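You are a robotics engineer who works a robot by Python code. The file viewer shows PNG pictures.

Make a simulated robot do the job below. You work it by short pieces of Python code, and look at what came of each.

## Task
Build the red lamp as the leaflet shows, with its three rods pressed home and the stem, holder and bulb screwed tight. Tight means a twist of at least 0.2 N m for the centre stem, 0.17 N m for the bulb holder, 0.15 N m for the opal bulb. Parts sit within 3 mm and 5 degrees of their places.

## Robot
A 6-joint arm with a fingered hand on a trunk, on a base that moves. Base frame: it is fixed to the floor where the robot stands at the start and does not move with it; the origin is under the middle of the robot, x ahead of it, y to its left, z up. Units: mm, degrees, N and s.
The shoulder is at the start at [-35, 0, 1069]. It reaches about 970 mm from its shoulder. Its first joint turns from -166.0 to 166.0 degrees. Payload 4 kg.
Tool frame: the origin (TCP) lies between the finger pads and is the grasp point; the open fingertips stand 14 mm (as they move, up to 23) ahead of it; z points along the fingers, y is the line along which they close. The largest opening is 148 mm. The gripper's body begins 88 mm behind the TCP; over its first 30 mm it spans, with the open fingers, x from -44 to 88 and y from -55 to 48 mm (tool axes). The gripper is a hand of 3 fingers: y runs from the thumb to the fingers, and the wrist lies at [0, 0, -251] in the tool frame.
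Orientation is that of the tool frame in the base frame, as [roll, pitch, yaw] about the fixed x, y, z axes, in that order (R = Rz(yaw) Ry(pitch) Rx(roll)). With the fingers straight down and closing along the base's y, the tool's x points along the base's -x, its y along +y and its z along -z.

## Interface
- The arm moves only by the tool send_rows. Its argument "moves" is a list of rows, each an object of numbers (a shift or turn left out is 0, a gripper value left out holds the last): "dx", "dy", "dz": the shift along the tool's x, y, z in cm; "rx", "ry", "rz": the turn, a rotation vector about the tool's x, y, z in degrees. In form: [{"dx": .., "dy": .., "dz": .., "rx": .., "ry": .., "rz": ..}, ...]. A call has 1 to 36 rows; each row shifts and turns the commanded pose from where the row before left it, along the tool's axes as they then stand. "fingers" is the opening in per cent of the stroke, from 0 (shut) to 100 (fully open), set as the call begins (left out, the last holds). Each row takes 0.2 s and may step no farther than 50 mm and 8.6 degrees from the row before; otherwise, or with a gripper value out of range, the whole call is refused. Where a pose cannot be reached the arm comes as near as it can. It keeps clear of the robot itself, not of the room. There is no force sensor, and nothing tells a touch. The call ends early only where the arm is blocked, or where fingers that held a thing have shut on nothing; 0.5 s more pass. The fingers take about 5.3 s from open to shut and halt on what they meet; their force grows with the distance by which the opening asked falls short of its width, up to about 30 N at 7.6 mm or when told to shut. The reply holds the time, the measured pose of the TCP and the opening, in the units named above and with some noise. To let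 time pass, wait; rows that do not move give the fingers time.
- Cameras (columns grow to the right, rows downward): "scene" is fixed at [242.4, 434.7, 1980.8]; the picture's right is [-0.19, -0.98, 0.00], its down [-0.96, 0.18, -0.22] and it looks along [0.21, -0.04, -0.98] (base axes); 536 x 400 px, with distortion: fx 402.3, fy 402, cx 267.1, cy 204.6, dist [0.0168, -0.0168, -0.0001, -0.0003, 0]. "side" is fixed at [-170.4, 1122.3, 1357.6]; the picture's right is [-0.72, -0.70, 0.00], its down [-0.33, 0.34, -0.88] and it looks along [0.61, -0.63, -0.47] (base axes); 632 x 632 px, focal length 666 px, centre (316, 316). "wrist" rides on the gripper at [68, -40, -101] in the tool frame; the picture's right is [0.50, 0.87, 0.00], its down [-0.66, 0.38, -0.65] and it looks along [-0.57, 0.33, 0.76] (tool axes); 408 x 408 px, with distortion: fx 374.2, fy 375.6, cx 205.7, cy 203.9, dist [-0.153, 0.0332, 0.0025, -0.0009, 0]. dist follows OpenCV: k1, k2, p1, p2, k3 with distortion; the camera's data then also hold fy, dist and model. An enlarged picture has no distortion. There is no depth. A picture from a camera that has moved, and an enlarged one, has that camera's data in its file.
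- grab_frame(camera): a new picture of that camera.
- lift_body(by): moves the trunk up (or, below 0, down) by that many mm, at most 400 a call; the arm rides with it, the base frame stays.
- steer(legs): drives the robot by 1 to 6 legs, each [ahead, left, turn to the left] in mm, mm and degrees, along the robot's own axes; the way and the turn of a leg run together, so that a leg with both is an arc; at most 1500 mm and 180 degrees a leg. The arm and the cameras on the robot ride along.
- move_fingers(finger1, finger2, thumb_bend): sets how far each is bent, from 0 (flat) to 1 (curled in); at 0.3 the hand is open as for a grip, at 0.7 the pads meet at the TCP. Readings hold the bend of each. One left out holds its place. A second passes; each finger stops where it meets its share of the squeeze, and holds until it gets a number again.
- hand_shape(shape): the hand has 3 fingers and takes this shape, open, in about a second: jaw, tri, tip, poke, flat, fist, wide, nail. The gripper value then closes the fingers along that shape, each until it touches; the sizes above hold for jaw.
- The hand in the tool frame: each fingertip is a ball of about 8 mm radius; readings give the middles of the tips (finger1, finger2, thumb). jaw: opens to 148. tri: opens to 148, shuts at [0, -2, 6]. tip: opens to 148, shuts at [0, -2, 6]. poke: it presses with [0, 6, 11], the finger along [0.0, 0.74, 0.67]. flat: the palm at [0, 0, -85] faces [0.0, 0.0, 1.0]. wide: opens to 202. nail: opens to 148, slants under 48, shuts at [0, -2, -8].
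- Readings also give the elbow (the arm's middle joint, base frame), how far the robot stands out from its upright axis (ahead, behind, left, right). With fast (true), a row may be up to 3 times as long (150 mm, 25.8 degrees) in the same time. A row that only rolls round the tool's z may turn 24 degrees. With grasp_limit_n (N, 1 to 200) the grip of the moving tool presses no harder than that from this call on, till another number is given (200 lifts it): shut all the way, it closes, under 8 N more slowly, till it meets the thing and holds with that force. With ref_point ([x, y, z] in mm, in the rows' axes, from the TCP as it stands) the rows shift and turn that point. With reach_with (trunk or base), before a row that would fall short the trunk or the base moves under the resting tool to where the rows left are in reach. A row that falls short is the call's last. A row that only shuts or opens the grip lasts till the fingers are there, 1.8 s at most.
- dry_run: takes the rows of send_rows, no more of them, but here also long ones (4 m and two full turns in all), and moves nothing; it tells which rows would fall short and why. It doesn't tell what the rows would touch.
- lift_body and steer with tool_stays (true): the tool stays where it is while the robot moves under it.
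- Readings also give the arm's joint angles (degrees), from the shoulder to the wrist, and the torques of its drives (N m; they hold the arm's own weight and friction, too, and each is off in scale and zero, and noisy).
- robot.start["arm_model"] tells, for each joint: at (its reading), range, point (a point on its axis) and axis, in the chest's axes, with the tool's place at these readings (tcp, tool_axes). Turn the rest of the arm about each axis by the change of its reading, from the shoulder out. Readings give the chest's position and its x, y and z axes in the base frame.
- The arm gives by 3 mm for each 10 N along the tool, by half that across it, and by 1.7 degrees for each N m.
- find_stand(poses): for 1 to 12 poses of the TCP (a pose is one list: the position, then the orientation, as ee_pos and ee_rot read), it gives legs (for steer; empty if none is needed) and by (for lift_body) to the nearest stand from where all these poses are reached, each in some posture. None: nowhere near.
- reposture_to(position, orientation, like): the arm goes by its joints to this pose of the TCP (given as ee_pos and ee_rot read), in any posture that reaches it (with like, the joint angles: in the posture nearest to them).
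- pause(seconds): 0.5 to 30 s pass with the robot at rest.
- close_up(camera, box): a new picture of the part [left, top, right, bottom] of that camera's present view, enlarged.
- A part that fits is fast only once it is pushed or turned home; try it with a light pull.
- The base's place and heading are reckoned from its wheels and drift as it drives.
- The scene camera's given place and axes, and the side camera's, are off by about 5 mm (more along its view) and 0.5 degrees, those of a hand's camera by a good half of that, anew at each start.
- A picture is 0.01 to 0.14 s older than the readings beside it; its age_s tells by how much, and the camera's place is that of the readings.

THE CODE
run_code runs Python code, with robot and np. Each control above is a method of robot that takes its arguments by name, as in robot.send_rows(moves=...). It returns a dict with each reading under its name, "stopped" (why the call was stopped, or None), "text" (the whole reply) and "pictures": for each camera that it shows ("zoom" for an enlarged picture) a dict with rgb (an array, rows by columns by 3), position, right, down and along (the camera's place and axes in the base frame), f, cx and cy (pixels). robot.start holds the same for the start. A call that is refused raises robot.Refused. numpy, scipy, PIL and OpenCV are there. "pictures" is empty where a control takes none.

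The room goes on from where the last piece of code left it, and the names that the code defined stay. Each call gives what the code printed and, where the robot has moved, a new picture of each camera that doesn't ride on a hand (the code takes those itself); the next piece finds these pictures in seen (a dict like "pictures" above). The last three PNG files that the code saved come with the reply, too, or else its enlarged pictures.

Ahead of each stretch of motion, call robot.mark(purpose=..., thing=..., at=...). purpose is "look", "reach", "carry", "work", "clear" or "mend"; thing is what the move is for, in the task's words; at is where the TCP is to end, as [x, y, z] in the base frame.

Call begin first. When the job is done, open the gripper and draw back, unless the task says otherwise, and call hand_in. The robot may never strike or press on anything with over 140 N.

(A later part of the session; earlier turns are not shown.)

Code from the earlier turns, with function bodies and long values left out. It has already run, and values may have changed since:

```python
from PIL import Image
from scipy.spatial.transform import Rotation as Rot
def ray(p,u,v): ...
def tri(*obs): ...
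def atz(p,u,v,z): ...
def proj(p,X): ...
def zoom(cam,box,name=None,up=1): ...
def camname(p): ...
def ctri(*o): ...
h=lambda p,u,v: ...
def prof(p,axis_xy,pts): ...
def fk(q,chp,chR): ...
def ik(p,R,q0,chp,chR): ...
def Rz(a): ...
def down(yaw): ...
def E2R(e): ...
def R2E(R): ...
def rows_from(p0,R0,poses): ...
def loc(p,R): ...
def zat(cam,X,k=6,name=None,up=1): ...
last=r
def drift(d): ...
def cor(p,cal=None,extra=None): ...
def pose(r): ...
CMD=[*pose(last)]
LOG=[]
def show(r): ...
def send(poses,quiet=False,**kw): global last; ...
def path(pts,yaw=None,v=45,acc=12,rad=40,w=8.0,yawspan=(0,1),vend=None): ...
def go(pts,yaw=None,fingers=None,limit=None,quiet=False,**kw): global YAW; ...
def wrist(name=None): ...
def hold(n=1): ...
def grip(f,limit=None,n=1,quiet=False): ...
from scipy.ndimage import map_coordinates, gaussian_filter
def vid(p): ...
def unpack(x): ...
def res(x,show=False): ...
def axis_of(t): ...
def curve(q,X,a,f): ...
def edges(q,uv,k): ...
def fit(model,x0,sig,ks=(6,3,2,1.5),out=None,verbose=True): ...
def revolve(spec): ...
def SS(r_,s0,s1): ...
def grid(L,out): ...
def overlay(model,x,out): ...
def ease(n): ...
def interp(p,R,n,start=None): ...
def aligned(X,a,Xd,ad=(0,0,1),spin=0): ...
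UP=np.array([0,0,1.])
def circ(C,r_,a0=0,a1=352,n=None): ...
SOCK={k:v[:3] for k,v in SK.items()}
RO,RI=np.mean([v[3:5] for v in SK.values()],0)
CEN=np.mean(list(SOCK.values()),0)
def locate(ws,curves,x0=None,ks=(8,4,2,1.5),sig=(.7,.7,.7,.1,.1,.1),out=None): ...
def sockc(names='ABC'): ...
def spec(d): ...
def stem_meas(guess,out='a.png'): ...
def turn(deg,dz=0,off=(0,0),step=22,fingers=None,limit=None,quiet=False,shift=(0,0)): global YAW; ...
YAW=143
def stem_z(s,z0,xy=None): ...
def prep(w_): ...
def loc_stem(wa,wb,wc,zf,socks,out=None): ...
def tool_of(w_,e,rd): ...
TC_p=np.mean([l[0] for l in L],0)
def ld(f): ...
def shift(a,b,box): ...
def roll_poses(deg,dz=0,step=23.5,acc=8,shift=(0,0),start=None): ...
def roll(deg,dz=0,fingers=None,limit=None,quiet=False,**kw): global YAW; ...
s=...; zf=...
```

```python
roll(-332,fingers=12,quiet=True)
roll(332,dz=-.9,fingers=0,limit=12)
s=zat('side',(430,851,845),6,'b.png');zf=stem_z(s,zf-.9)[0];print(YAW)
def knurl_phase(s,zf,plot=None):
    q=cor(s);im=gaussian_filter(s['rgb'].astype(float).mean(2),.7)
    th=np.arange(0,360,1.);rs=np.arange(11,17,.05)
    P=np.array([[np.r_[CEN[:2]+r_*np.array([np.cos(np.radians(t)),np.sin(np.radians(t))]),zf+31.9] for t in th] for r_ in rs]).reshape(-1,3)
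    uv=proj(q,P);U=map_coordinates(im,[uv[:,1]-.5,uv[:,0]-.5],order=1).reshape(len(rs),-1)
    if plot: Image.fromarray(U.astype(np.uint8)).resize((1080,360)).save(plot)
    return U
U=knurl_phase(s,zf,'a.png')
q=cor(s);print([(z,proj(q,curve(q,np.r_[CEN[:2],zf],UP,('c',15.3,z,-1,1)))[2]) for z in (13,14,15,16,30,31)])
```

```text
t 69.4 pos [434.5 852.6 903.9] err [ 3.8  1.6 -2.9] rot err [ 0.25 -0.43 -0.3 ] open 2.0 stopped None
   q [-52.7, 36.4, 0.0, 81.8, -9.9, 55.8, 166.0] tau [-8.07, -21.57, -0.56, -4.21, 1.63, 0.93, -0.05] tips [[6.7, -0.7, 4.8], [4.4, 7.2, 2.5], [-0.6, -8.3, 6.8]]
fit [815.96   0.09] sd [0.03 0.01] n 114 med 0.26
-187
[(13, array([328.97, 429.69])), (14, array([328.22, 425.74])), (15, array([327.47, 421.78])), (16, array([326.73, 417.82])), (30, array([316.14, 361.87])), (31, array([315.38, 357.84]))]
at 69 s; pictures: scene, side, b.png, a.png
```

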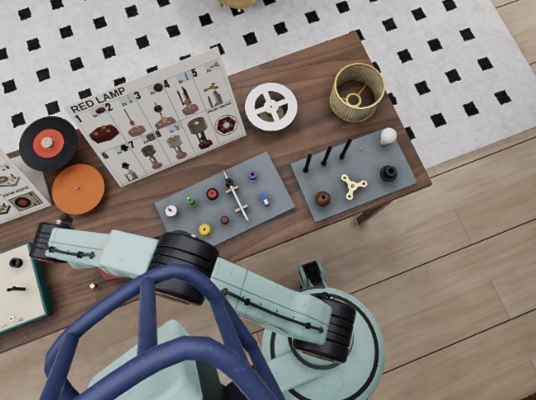

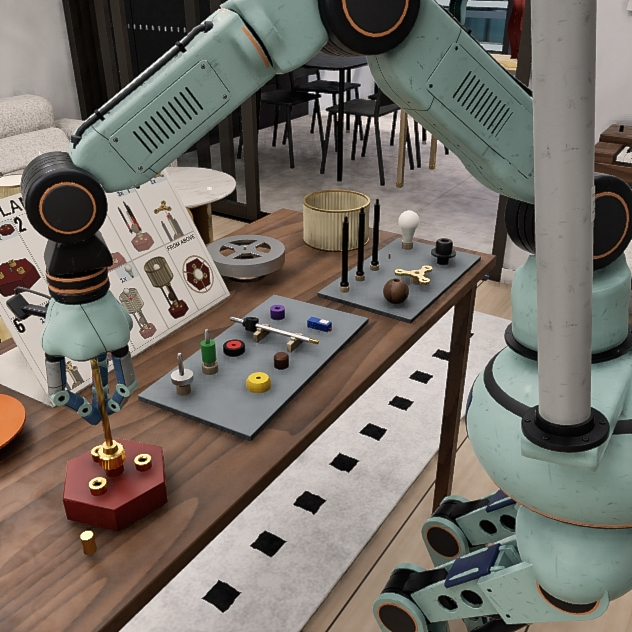

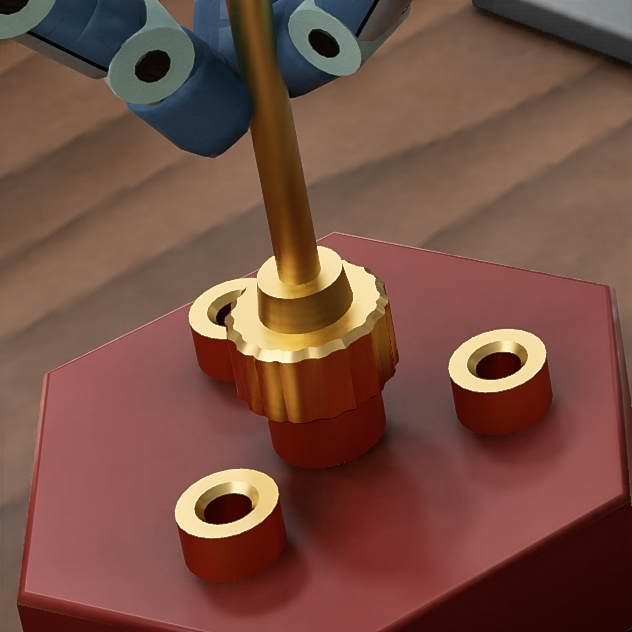

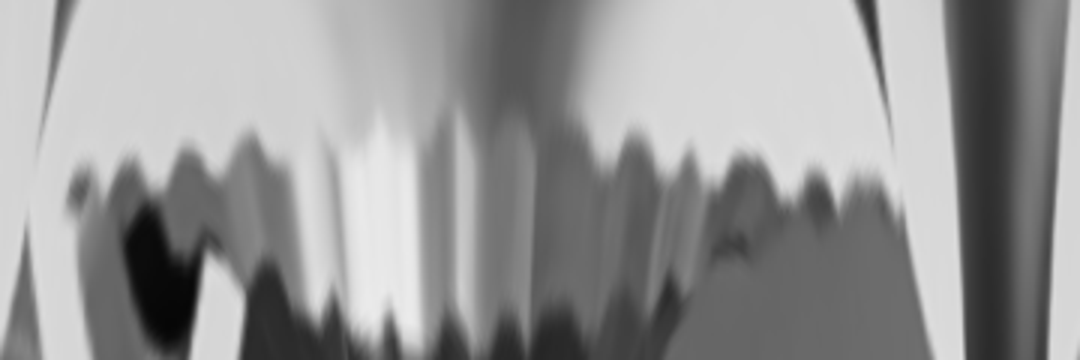

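```python
q=cor(prep(s))
for k in 'BC':
    fit(lambda x:[(q,curve(q,np.r_[SOCK[k][:2],x[0]],UP,('c',RO-.08,0,-70,70)))],[815.5],[2],ks=(6,3,2))
fit(lambda x:[(q,curve(q,np.r_[CEN[:2],x[0]],UP,('c',11,0,-70,70)))],[815.5],[2],ks=(6,3,2))
sz=zoom('side',[95,445,135,485],'a.png')
```

```text
fit [816.05] sd [0.04] n 17 med 0.22
fit [816.09] sd [0.04] n 17 med 0.26
fit [816.27] sd [0.04] n 17 med 0.01
at 69 s; pictures: a.png
```

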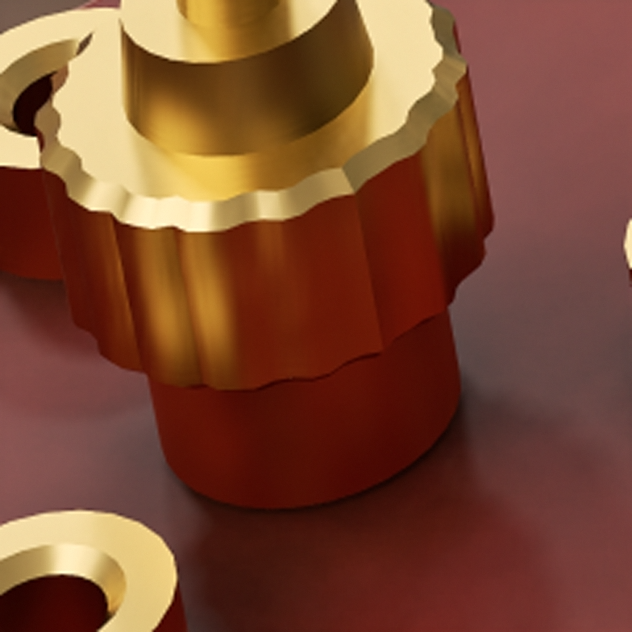

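```python
OFF=np.array([-.06,-1.35,0.])   # commanded minus true, at the lamp
def tilted(psi,th,zc,c=2.3,off=None):
    R=down(psi)@Rot.from_euler('x',-th,degrees=True).as_matrix()
    return np.r_[CEN[:2],zc]+(OFF if off is None else off)-R@np.array([0,c*th/32,6]),R
p,R=tilted(52,32,843);print('stem dir in tool',R.T@UP,'wrist',p-251*R[:,2])
robot.mark(purpose='reach',thing='centre stem',at=[float(v) for v in p])
z0=CMD[0][2]-6
ps=hold()+roll_poses(-219)
for t in ease(7): ps.append(tilted(32+20*t,32*t,z0-4*t))
for z in (z0-12,z0-22,z0-32,z0-38): ps.append(tilted(52,32,z))
print(len(ps),robot.dry_run(moves=rows_from(*CMD,ps))['text'])
send(ps,fingers=29);YAW=52
w10=wrist('a.png');s10=zat('side',(430,851,900),3.2,'b.png');r10=last
```

```text
stem dir in tool [ 0.    0.53 -0.85] wrist [ 539.56  765.95 1059.73]
24 every row is in reach
fingertips at the last pose, as now bent (base frame): [[430.0, 845.0, 862.0], [427.0, 850.0, 868.0], [439.0, 846.0, 856.0]]
t 75.2 pos [435.  849.3 865.7] err [ 0.25  1.46 -0.97] rot err [-0.02  0.14 -0.2 ] open 43.8 stopped None
   q [-38.2, 40.5, 0.0, 85.5, 33.1, 53.2, -115.0] tau [-1.54, -22.16, -0.37, -5.1, 0.31, 0.28, -0.08] tips [[25.3, 15.1, 6.0], [-26.2, 15.0, 5.9], [-0.6, -29.7, 6.5]]
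at 75 s; pictures: scene, side, a.png, b.png
```

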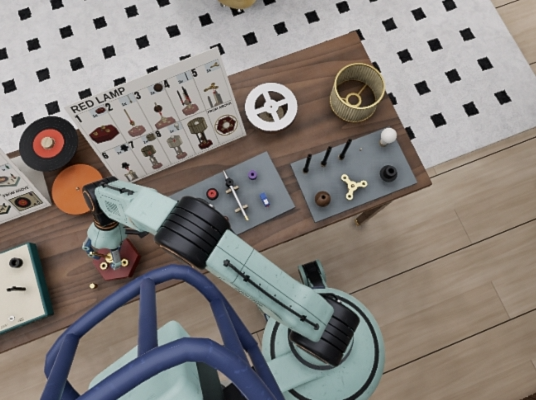

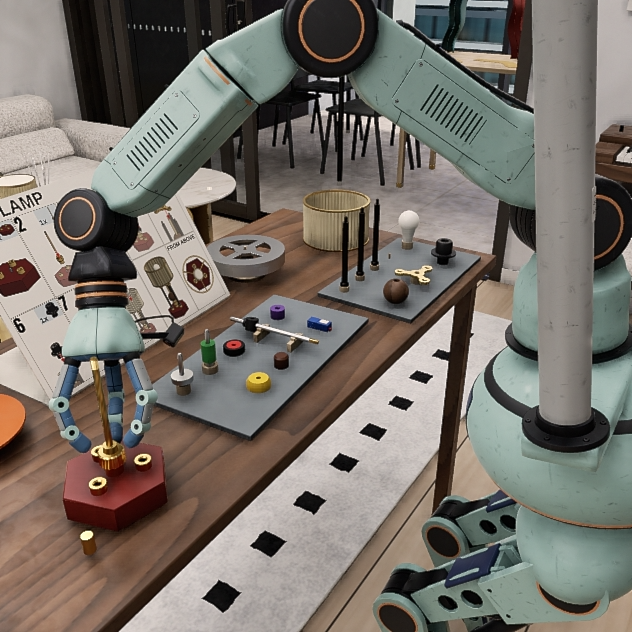

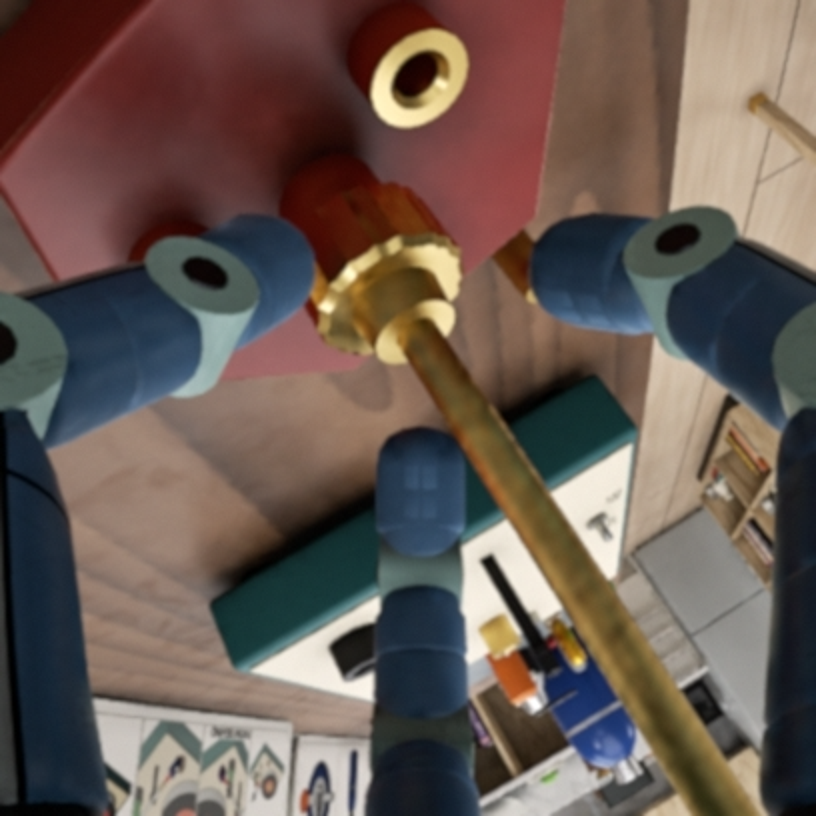

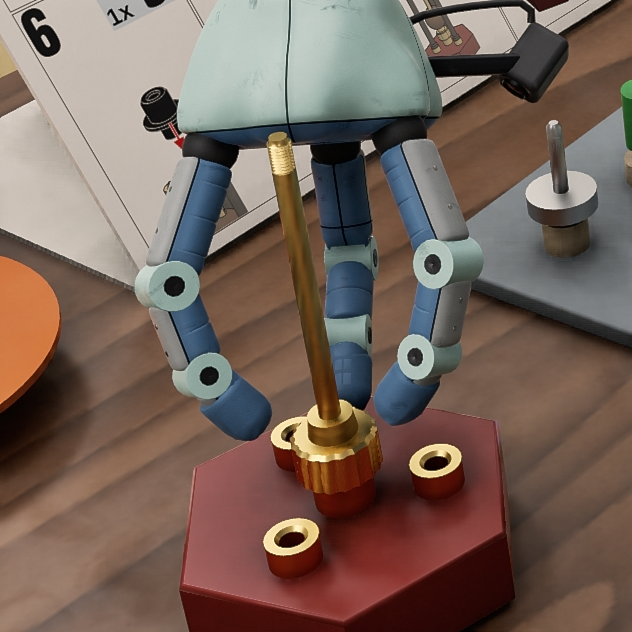

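```python
TC_p=TC_p-np.array([-.2,.6,0]);ZB=816.05;F0=np.r_[CEN[:2],815.96]
wa=prep(zoom('wrist',[110,0,310,200]));wb=prep(zoom('wrist',[200,200,408,408]))
def m(x):
    qa,qb=cor(wa,extra=x),cor(wb,extra=x)
    return [(qa,C) for C in sockc('B')]+[(qa,curve(qa,F0,UP,f)) for f in [('c',8.05,31.9,-80,80),('c',8.05,40.4,-130,130)]+SS(4,42,52)]+[(qb,curve(qb,F0,UP,f)) for f in SS(4,62,110)]
e=fit(m,np.zeros(6),[1.5,1.5,1.5,.2,.2,.2],ks=(14,7,3,2));overlay(m,e,'a.png')
T=tool_of(wa,e,last);print(T[0],CMD[0],CMD[0]-T[0],np.degrees(Rot.from_matrix(T[1]@CMD[1].T).as_rotvec()))
tp=T[0]+np.array(last['fingertips'])@T[1].T;print(tp-np.r_[CEN[:2],ZB],np.linalg.norm(tp[:,:2]-CEN[:2],axis=1))
print(proj(cor(s10),tp))
```

```text
fit [-0.14 -1.17  0.65 -0.03 -0.11  0.06] sd [0.18 0.2  0.21 0.11 0.05 0.08] n 178 med 0.25
[433.94 848.54 865.27] [434.75 847.84 866.67] [ 0.81 -0.7   1.4 ] [-0.18  0.03 -0.13]
[[-25.02 -13.83  52.18]
 [  6.89  26.6   52.07]
 [ 20.64 -16.82  28.  ]] [28.59 27.48 26.62]
[[395.99 400.46]
 [248.28 413.54]
 [345.09 394.06]]
at 75 s; pictures: a.png
```

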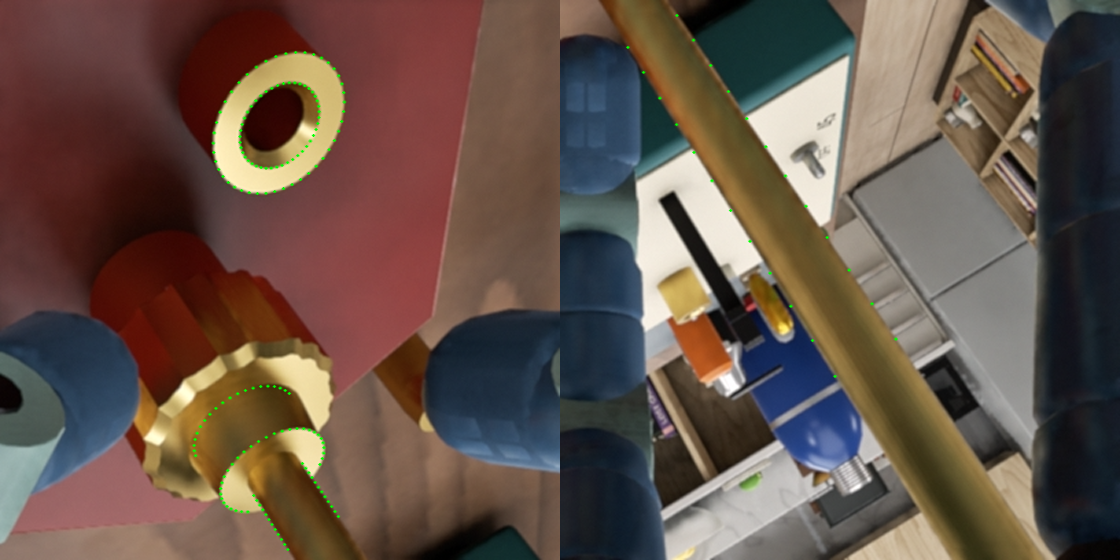

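```python
OFF=np.array([.8,-.7,1.4])
zc=(T[0]+T[1]@[0,2.3,6])[2]-17;print(zc)
send(interp(*tilted(52,32,zc),3))
tau0=np.array(last['joint torques'])
grip(0,limit=25)
s11=zat('side',(430,851,845),6,'b.png');w11=wrist('a.png')
print('free j7',np.mean([l[2]['joint torques'][6] for l in LOG]),np.std([l[2]['joint torques'][6] for l in LOG]))
```

```text
844.3941353471984
t 76.2 pos [435.9 850.1 850. ] err [0.29 1.61 0.34] rot err [-0.02  0.14 -0.2 ] open 43.8 stopped None
   q [-38.0, 42.2, 0.0, 85.3, 33.6, 52.1, -116.1] tau [-2.59, -22.92, -0.09, -4.74, 0.34, 0.3, -0.03] tips [[25.3, 15.1, 6.0], [-26.2, 15.0, 5.9], [-0.6, -29.7, 6.5]]
t 77.7 pos [436.4 849.8 850.3] err [0.79 1.31 0.64] rot err [ 0.06  0.08 -0.2 ] open 28.4 stopped None
   q [-38.0, 42.2, 0.0, 85.3, 33.6, 52.1, -116.1] tau [-2.18, -21.31, -0.17, -4.37, 0.25, 0.3, -0.13] tips [[18.0, 10.1, 4.5], [-18.2, 11.0, 4.9], [0.0, -21.0, 6.3]]
free j7 -0.07500000000000001 0.0313581462037113
at 78 s; pictures: scene, side, b.png, a.png
```

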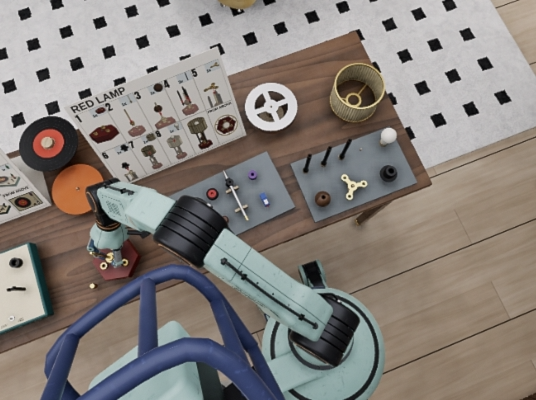

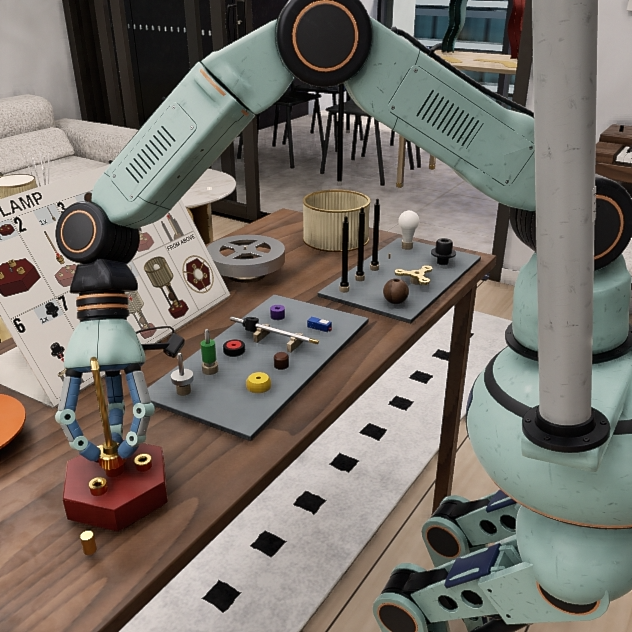

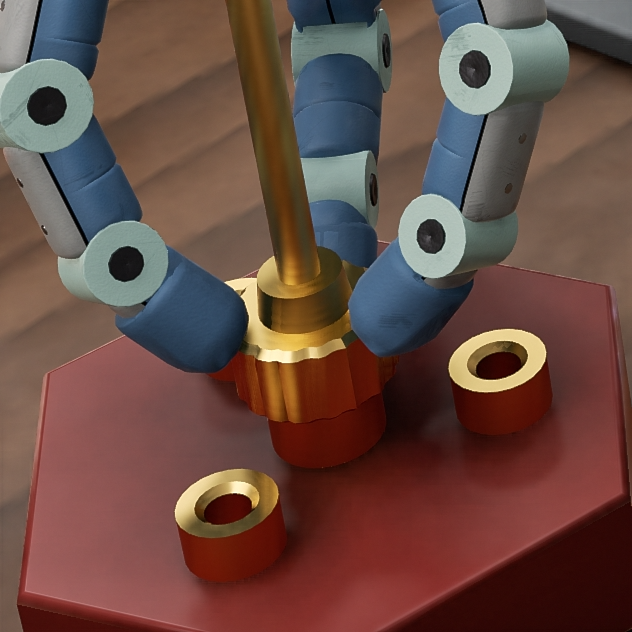

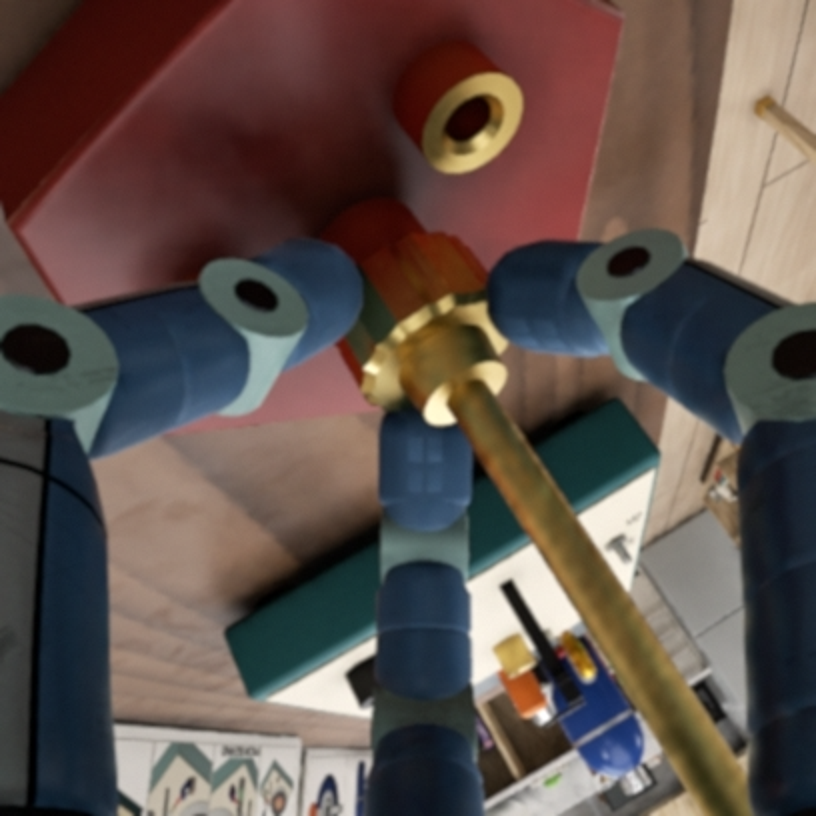

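```python
robot.mark(purpose='work',thing='centre stem',at=[float(v) for v in tilted(10,32,zc)[0]])
def strip(s,z=31.3,rs=np.arange(13.3,16.3,.06),th=np.arange(100,220,.25)):
    q=cor(s);P=(CEN[:2]+rs[:,None,None]*np.stack([np.cos(np.radians(th)),np.sin(np.radians(th))],1)[None]).reshape(-1,2)
    uv=proj(q,np.c_[P,np.full(len(P),F0[2]+z)])
    return np.stack([map_coordinates(s['rgb'][...,c],[uv[:,1]-.5,uv[:,0]-.5],order=1).reshape(len(rs),-1) for c in range(3)],-1)
ST=[strip(s11)];psi=52
while psi>29:
    psi-=8;send([tilted(psi+4,32,zc),tilted(psi,32,zc)]);YAW=psi
    s=zat('side',(430,851,845),6,'b.png');ST.append(strip(s))
    if last['joint torques'][6]>.14: break
Image.fromarray(np.vstack(ST)).resize((960,100*len(ST))).save('c.png');wrist('a.png');
```

```text
t 78.6 pos [436.6 849.5 850.7] err [1.47 1.54 1.04] rot err [ 0.21 -0.22  0.1 ] open 27.9 stopped None
   q [-38.0, 39.9, 0.0, 90.2, 37.2, 46.1, -113.1] tau [-3.36, -20.01, 0.05, -3.15, 0.4, 0.56, 0.01] tips [[20.6, 10.1, 5.1], [-16.9, 10.7, 6.5], [0.0, -22.3, 6.0]]
t 79.5 pos [435.  847.3 849.7] err [ 0.42 -0.2   0.04] rot err [ 0.02 -0.36  0.6 ] open 27.6 stopped None
   q [-38.4, 37.7, 0.0, 94.9, 40.9, 40.0, -110.1] tau [-2.95, -17.91, -0.43, -2.77, 0.21, 0.46, 0.05] tips [[19.1, 10.2, 4.6], [-17.6, 10.8, 6.3], [0.2, -21.7, 5.5]]
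t 80.3 pos [434.4 847.9 850.6] err [0.43 0.78 0.94] rot err [ 0.32 -0.17  0.4 ] open 28.0 stopped None
   q [-38.9, 35.7, 0.0, 99.5, 46.0, 33.8, -108.0] tau [-3.83, -17.69, -0.18, -3.19, 0.3, 0.64, 0.1] tips [[18.0, 9.8, 5.2], [-18.5, 10.4, 6.5], [0.2, -21.7, 5.5]]
at 80 s; pictures: scene, side, b.png, c.png, a.png
```

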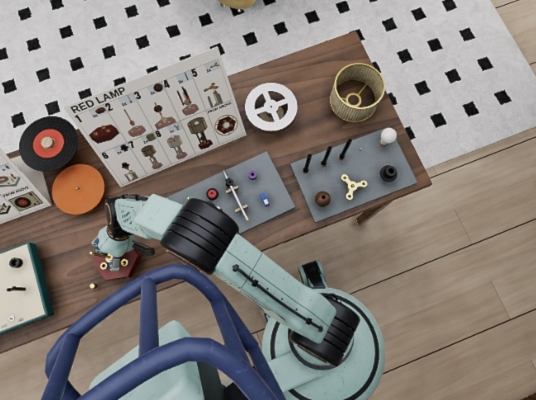

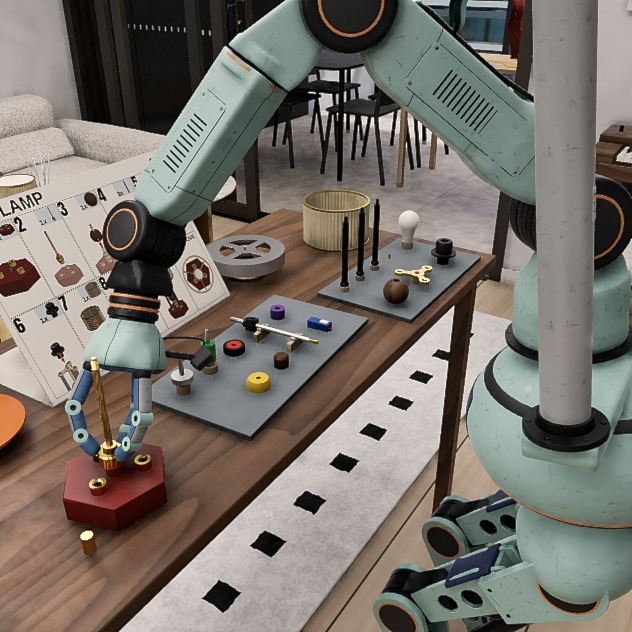

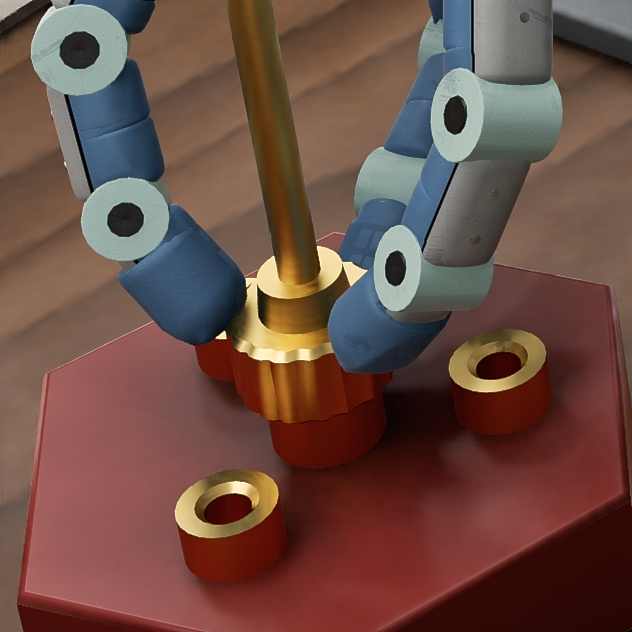

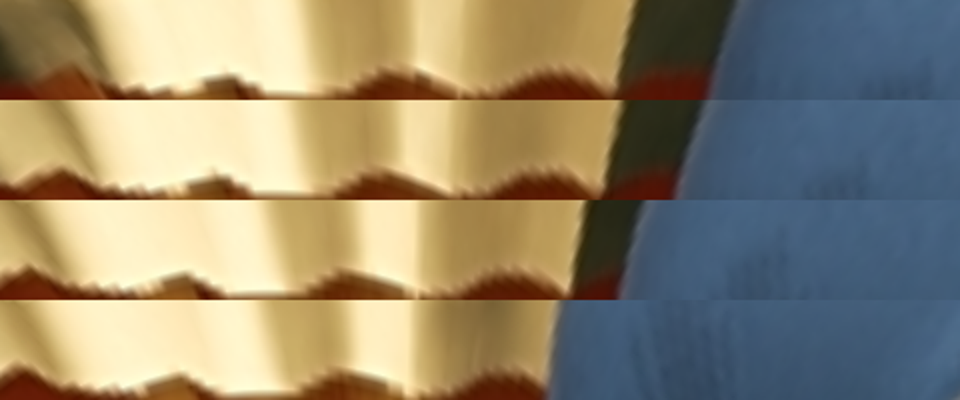

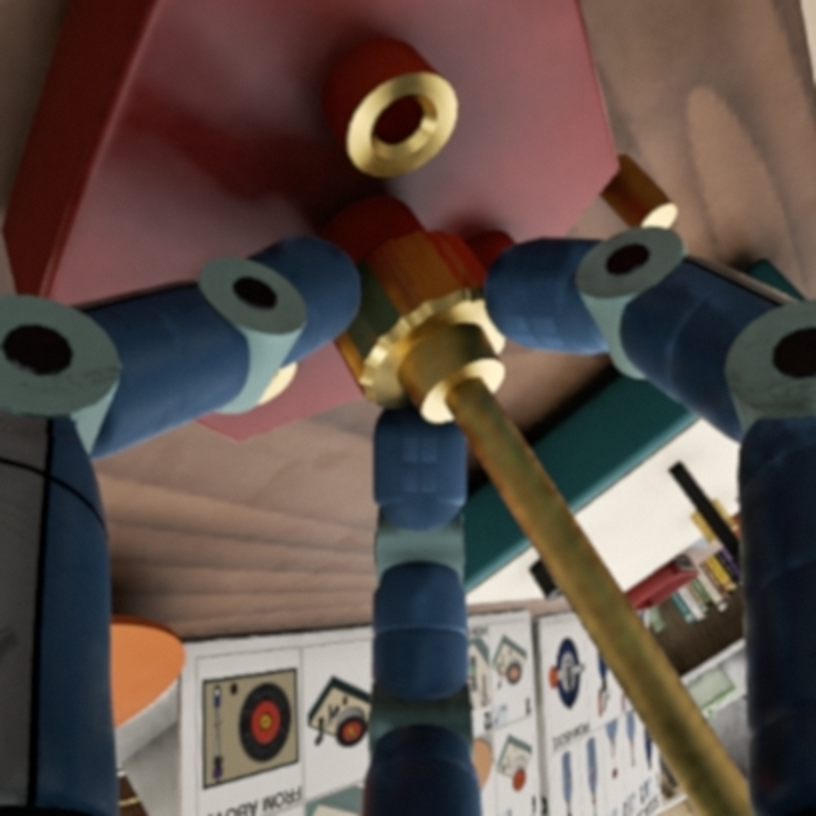

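```python
def twist(n=3):
    global last
    v=[last['joint torques'][6]]
    for i in range(n):
        last=robot.pause(seconds=.5);v.append(last['joint torques'][6])
    print('tau7',v,'net',round(np.mean(v)+.075,3));return np.mean(v)+.075
zc2=zc-1.2
send([tilted(28,32,zc2),tilted(28,32,zc2),tilted(24,32,zc2),tilted(20,32,zc2)],fingers=0,grasp_limit_n=200);YAW=psi=20
twist(2)
s=zat('side',(430,851,845),6,'b.png');ST.append(strip(s))
Image.fromarray(np.vstack(ST)).resize((960,100*len(ST))).save('c.png');wrist('a.png');
```

```text
t 81.8 pos [434.1 846.  850.4] err [ 0.78 -0.83  1.94] rot err [-0.02 -0.22  0.3 ] open 28.3 stopped None
   q [-39.8, 34.1, 0.0, 103.3, 50.9, 27.8, -105.4] tau [-2.97, -15.68, -0.06, -1.99, 0.09, 0.4, 0.03] tips [[17.7, 11.3, 3.3], [-17.9, 11.2, 6.1], [-0.6, -20.2, 6.2]]
tau7 [0.03, 0.12, 0.07] net 0.148
at 83 s; pictures: scene, side, b.png, c.png, a.png
```

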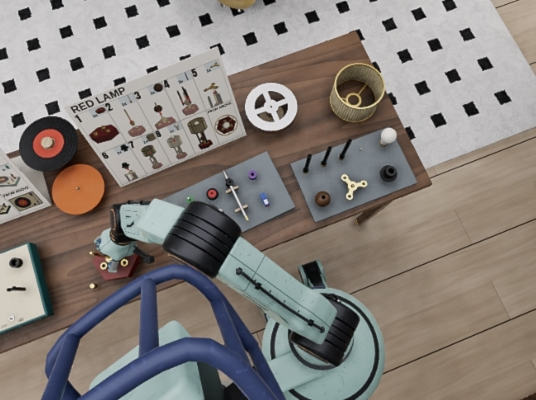

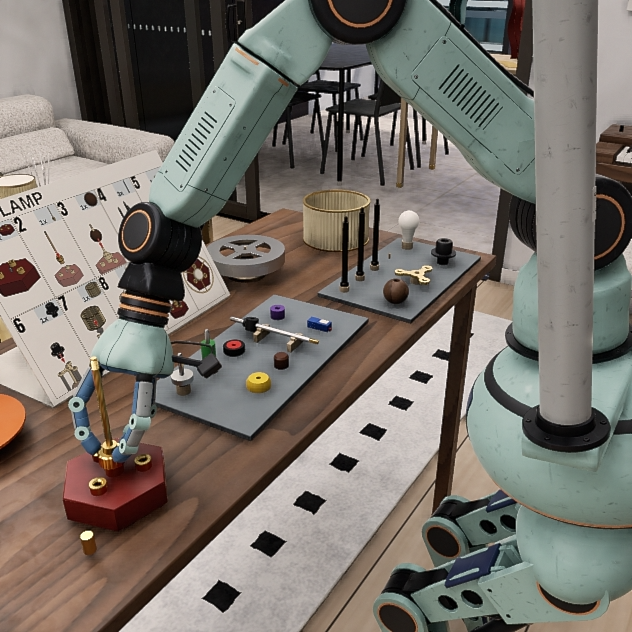

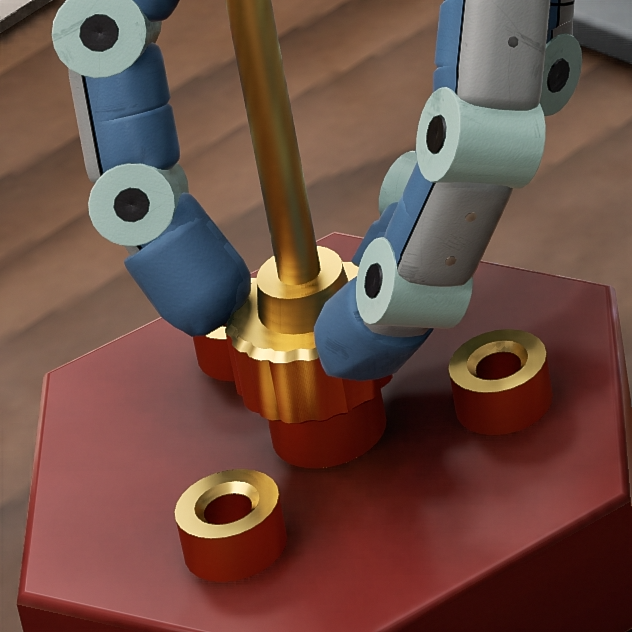

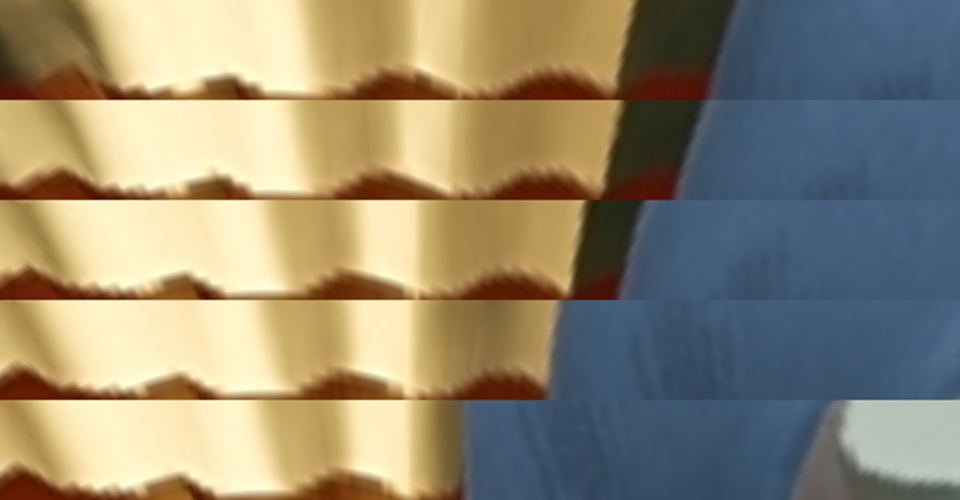

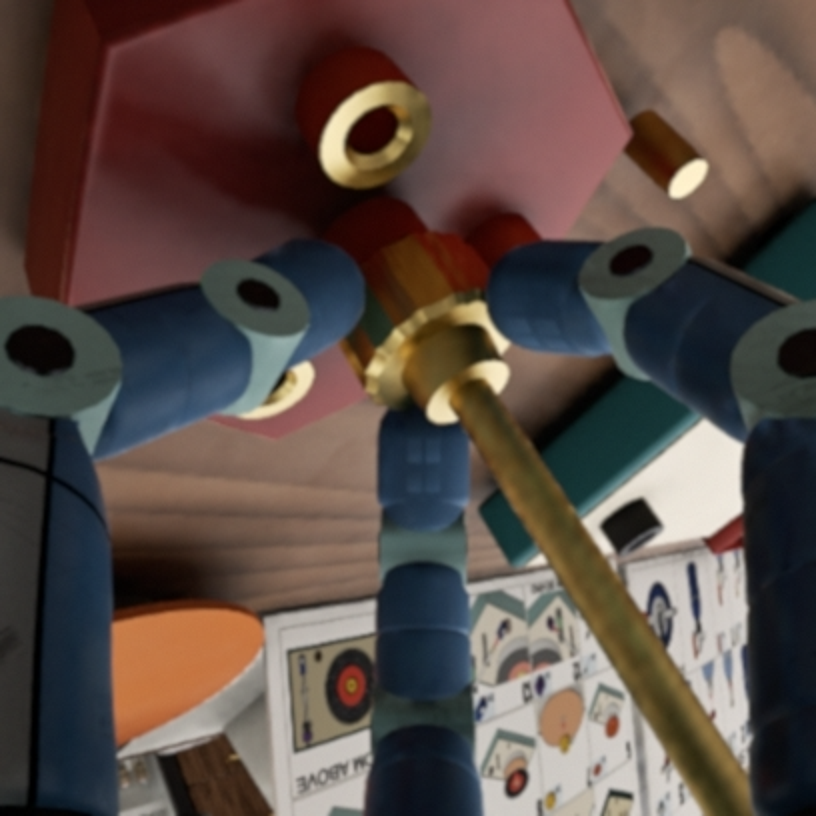

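```python
zc3=zc-3.4
send(hold()+[tilted(20+31*t,32-t,zc2+(zc3-zc2)*t) for t in ease(6)],fingers=26);YAW=psi=51
send([tilted(51,31,zc3-.2),tilted(51,31,zc3-.4),tilted(51,31,zc3-.6),tilted(51,31,zc3-.8),tilted(51,31,zc3-.8)],fingers=0,grasp_limit_n=200);zc3-=.8
s=zat('side',(430,851,845),6,'b.png');ST=ST[-1:]+[strip(s)]
for k in range(2):
    psi-=8;send([tilted(psi+4,31,zc3),tilted(psi,31,zc3)]);YAW=psi
    s=zat('side',(430,851,845),6,'b.png');ST.append(strip(s))
    if last['joint torques'][6]>.17: break
Image.fromarray(np.vstack(ST)).resize((960,100*len(ST))).save('c.png');wrist('a.png');
```

```text
t 85.3 pos [437.3 849.1 846.1] err [ 1.85  0.6  -0.29] rot err [-0.06 -0.08  0.1 ] open 39.2 stopped None
   q [-38.4, 42.0, 0.0, 86.1, 33.0, 50.4, -115.0] tau [-2.59, -21.93, -0.05, -5.13, 0.28, 0.39, -0.02] tips [[22.8, 13.0, 6.0], [-22.8, 13.6, 6.1], [0.0, -27.0, 5.2]]
t 87.1 pos [435.8 848.1 845.3] err [ 0.35 -0.4  -0.29] rot err [-0.11 -0.3  -0.  ] open 30.9 stopped None
   q [-38.4, 42.0, 0.0, 86.2, 32.9, 50.1, -114.8] tau [-2.59, -22.53, 0.05, -5.43, 0.57, 0.42, -0.17] tips [[19.7, 9.7, 4.5], [-19.2, 10.6, 6.0], [0.2, -18.6, 3.8]]
t 88.0 pos [436.  847.9 845. ] err [ 1.03 -0.09 -0.59] rot err [-0.15 -0.28  0.4 ] open 30.9 stopped None
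   q [-38.5, 40.0, 0.0, 90.5, 36.0, 44.7, -111.3] tau [-1.89, -21.58, -0.44, -3.55, 0.13, 0.64, 0.06] tips [[19.8, 8.9, 5.7], [-18.1, 11.5, 3.9], [0.2, -18.6, 3.8]]
t 88.7 pos [435.8 848.2 842.5] err [ 1.37  0.65 -3.09] rot err [-0.36 -0.01  0.4 ] open 31.2 stopped None
   q [-38.8, 38.1, 0.0, 94.9, 39.8, 38.9, -107.9] tau [-2.91, -20.68, -0.18, -3.79, 0.75, 0.73, 0.16] tips [[19.8, 8.9, 5.7], [-18.1, 13.4, 4.3], [0.4, -17.6, 3.1]]
at 89 s; pictures: scene, side, b.png, c.png, a.png
```

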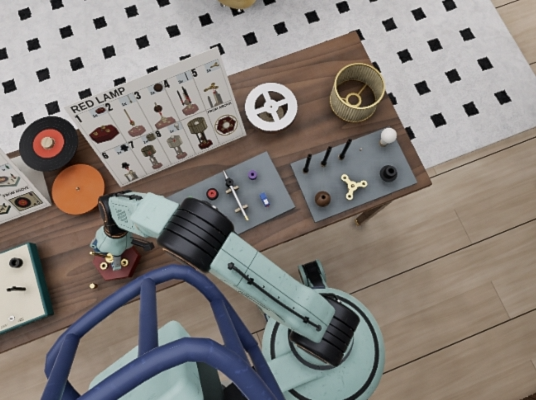

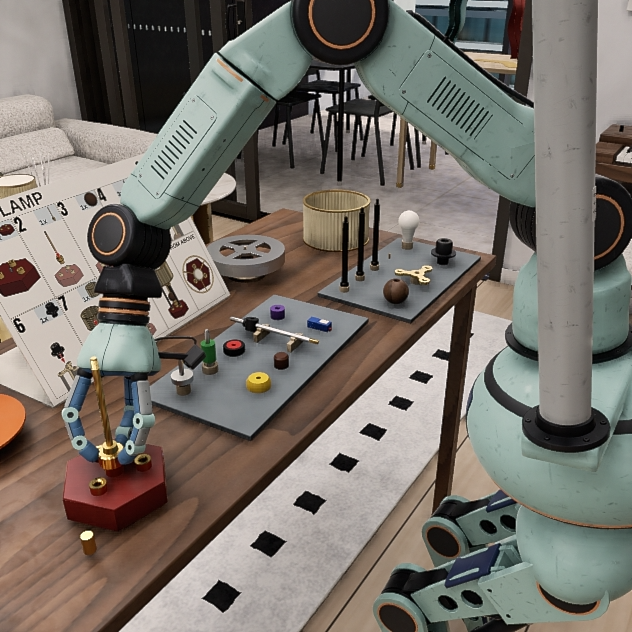

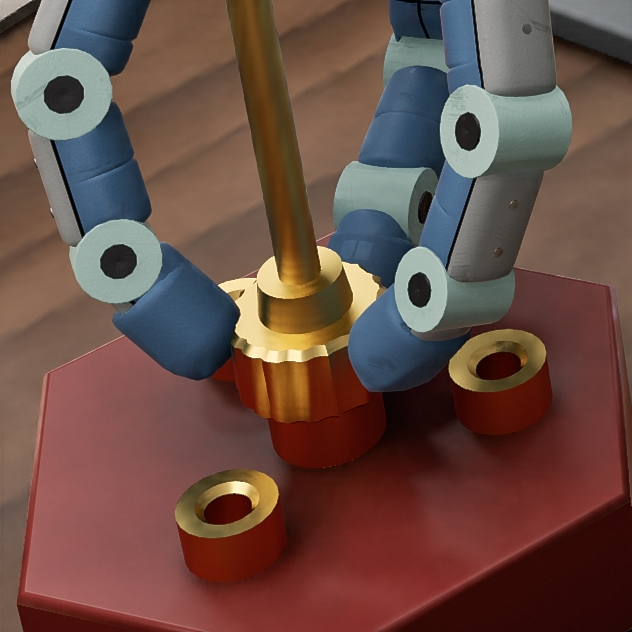

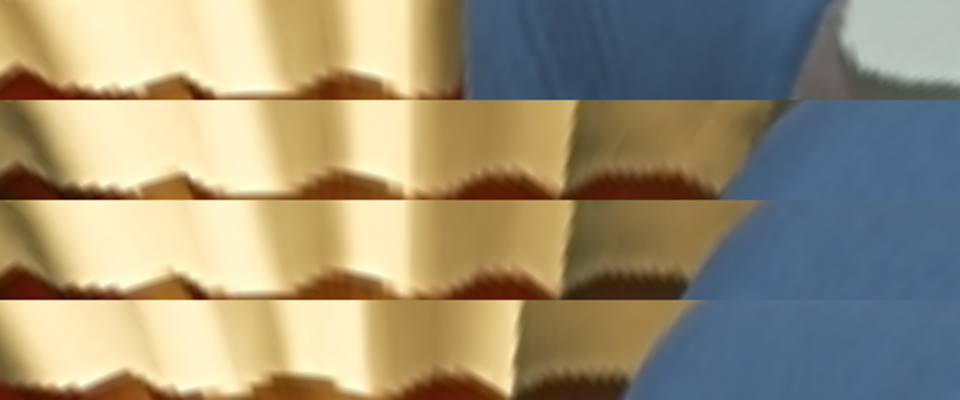

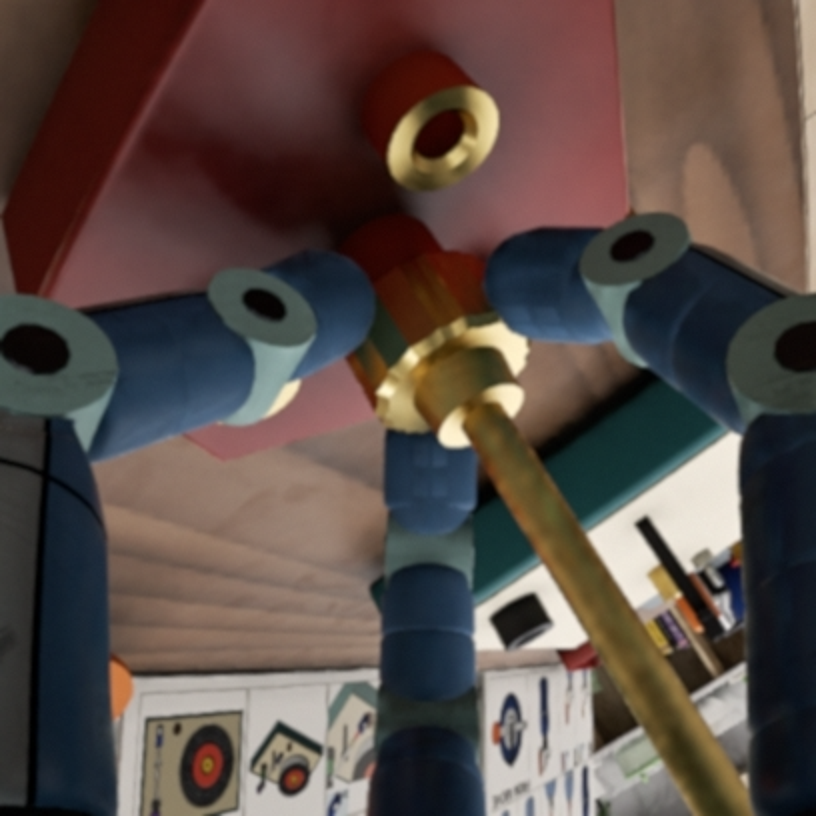

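```python
psi-=7;send([tilted(psi+3.5,31,zc3),tilted(psi,31,zc3)]);YAW=psi
twist(2)
s=zat('side',(430,851,845),6,'b.png');ST.append(strip(s))
Image.fromarray(np.vstack(ST)).resize((960,100*len(ST))).save('c.png')
```

```text
t 89.5 pos [434.3 848.1 843.4] err [ 0.39  0.87 -2.19] rot err [-0.57 -0.42  0.6 ] open 30.8 stopped None
   q [-39.4, 36.3, 0.0, 98.6, 42.6, 33.7, -104.7] tau [-2.81, -20.81, -0.06, -3.89, 0.31, 0.84, 0.22] tips [[19.8, 8.9, 5.7], [-18.1, 13.4, 4.3], [0.4, -17.6, 3.1]]
tau7 [0.22, 0.19, 0.29] net 0.308
at 90 s; pictures: scene, side, b.png, c.png
```

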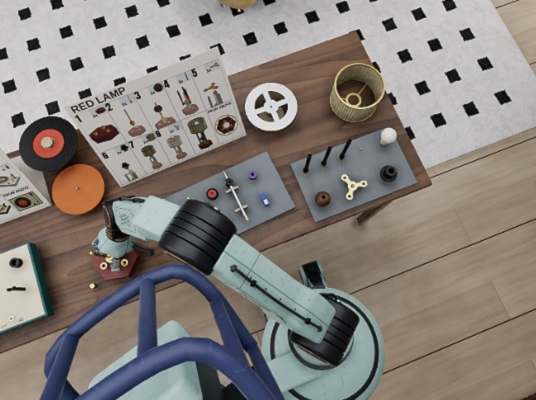

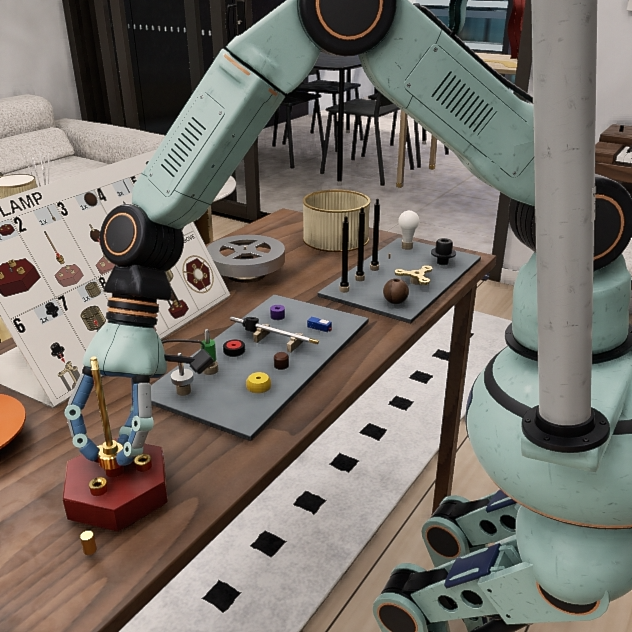

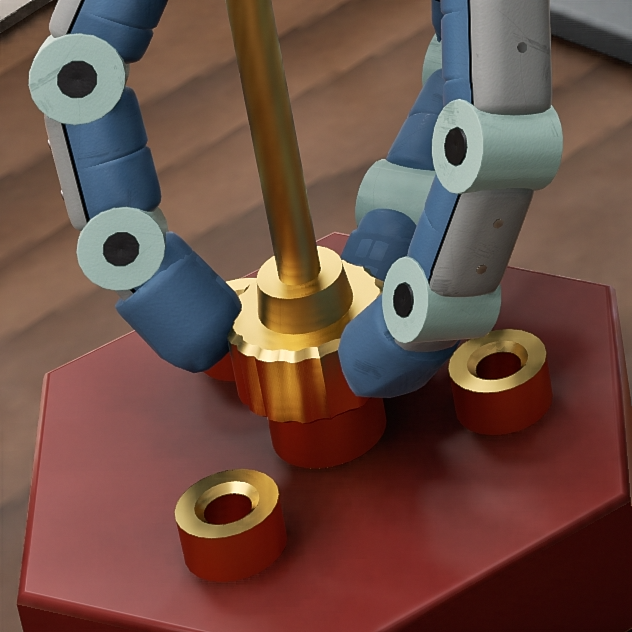

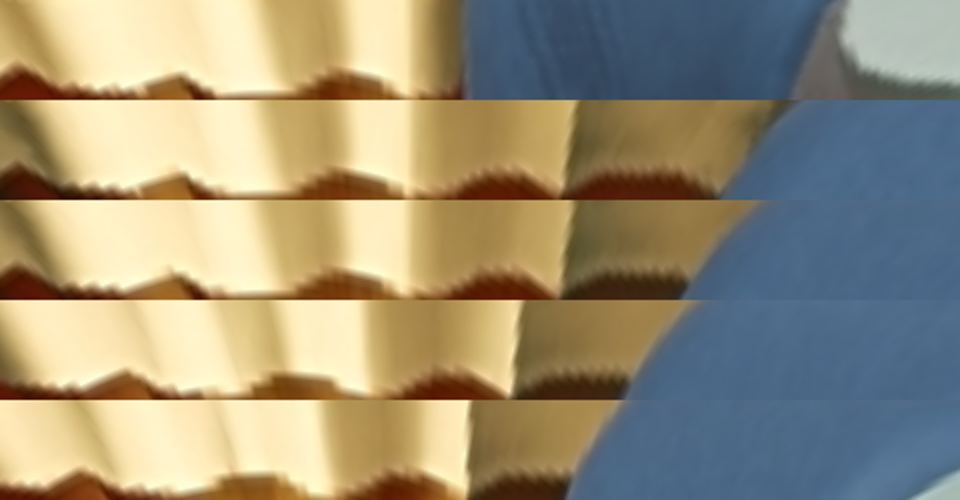

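```python
robot.mark(purpose='clear',thing='centre stem',at=[470,780,930])
grip(26,quiet=True)
p0=CMD[0].copy();YAW=28
BALL=np.array([491.7,227.3,812.4])
ps,_=path([p0+[0,0,45],(478,765,950),(491.7,226,960),(491.7,226,872)],yaw=30,rad=[(25,30),(40,60),(120,60)],acc=8)
n=len(ps);th=np.r_[[31]*3,31*(1-ease(7)),np.zeros(n)][:n]
ps=[(p,R@Rot.from_euler('x',-t,degrees=True).as_matrix()) for (p,R),t in zip(ps,th)]
print(n,[ (np.round(p).tolist(),round(t)) for (p,R),t in zip(ps[:8],th)])
robot.mark(purpose='reach',thing='wooden ball',at=[491.7,227.3,823])
send(ps,fingers=45);YAW=30
w12=wrist('a.png');r12=last;s12=zat('side',BALL+[0,0,30],6,'b.png');w12z=zat('wrist',BALL,2.5,'c.png',2)
```

```text
22 [([434.0, 847.0, 850.0], 31), ([434.0, 847.0, 863.0], 31), ([436.0, 844.0, 883.0], 31), ([444.0, 828.0, 905.0], 28), ([459.0, 801.0, 924.0], 24), ([473.0, 763.0, 943.0], 18), ([479.0, 720.0, 951.0], 13), ([480.0, 675.0, 952.0], 7)]
t 96.2 pos [494.7 226.7 872.4] err [3.  0.7 0.4] rot err [ 0.05 -0.09 -0.1 ] open 66.5 stopped None
   q [29.2, 10.6, 0.0, 132.7, 10.1, 28.5, -146.9] tau [1.13, -12.69, -0.12, -3.51, -0.01, 0.11, -0.08] tips [[34.7, 20.0, 5.8], [-36.5, 20.2, 5.8], [0.3, -41.6, 6.3]]
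at 96 s; pictures: scene, side, a.png, b.png, c.png
```

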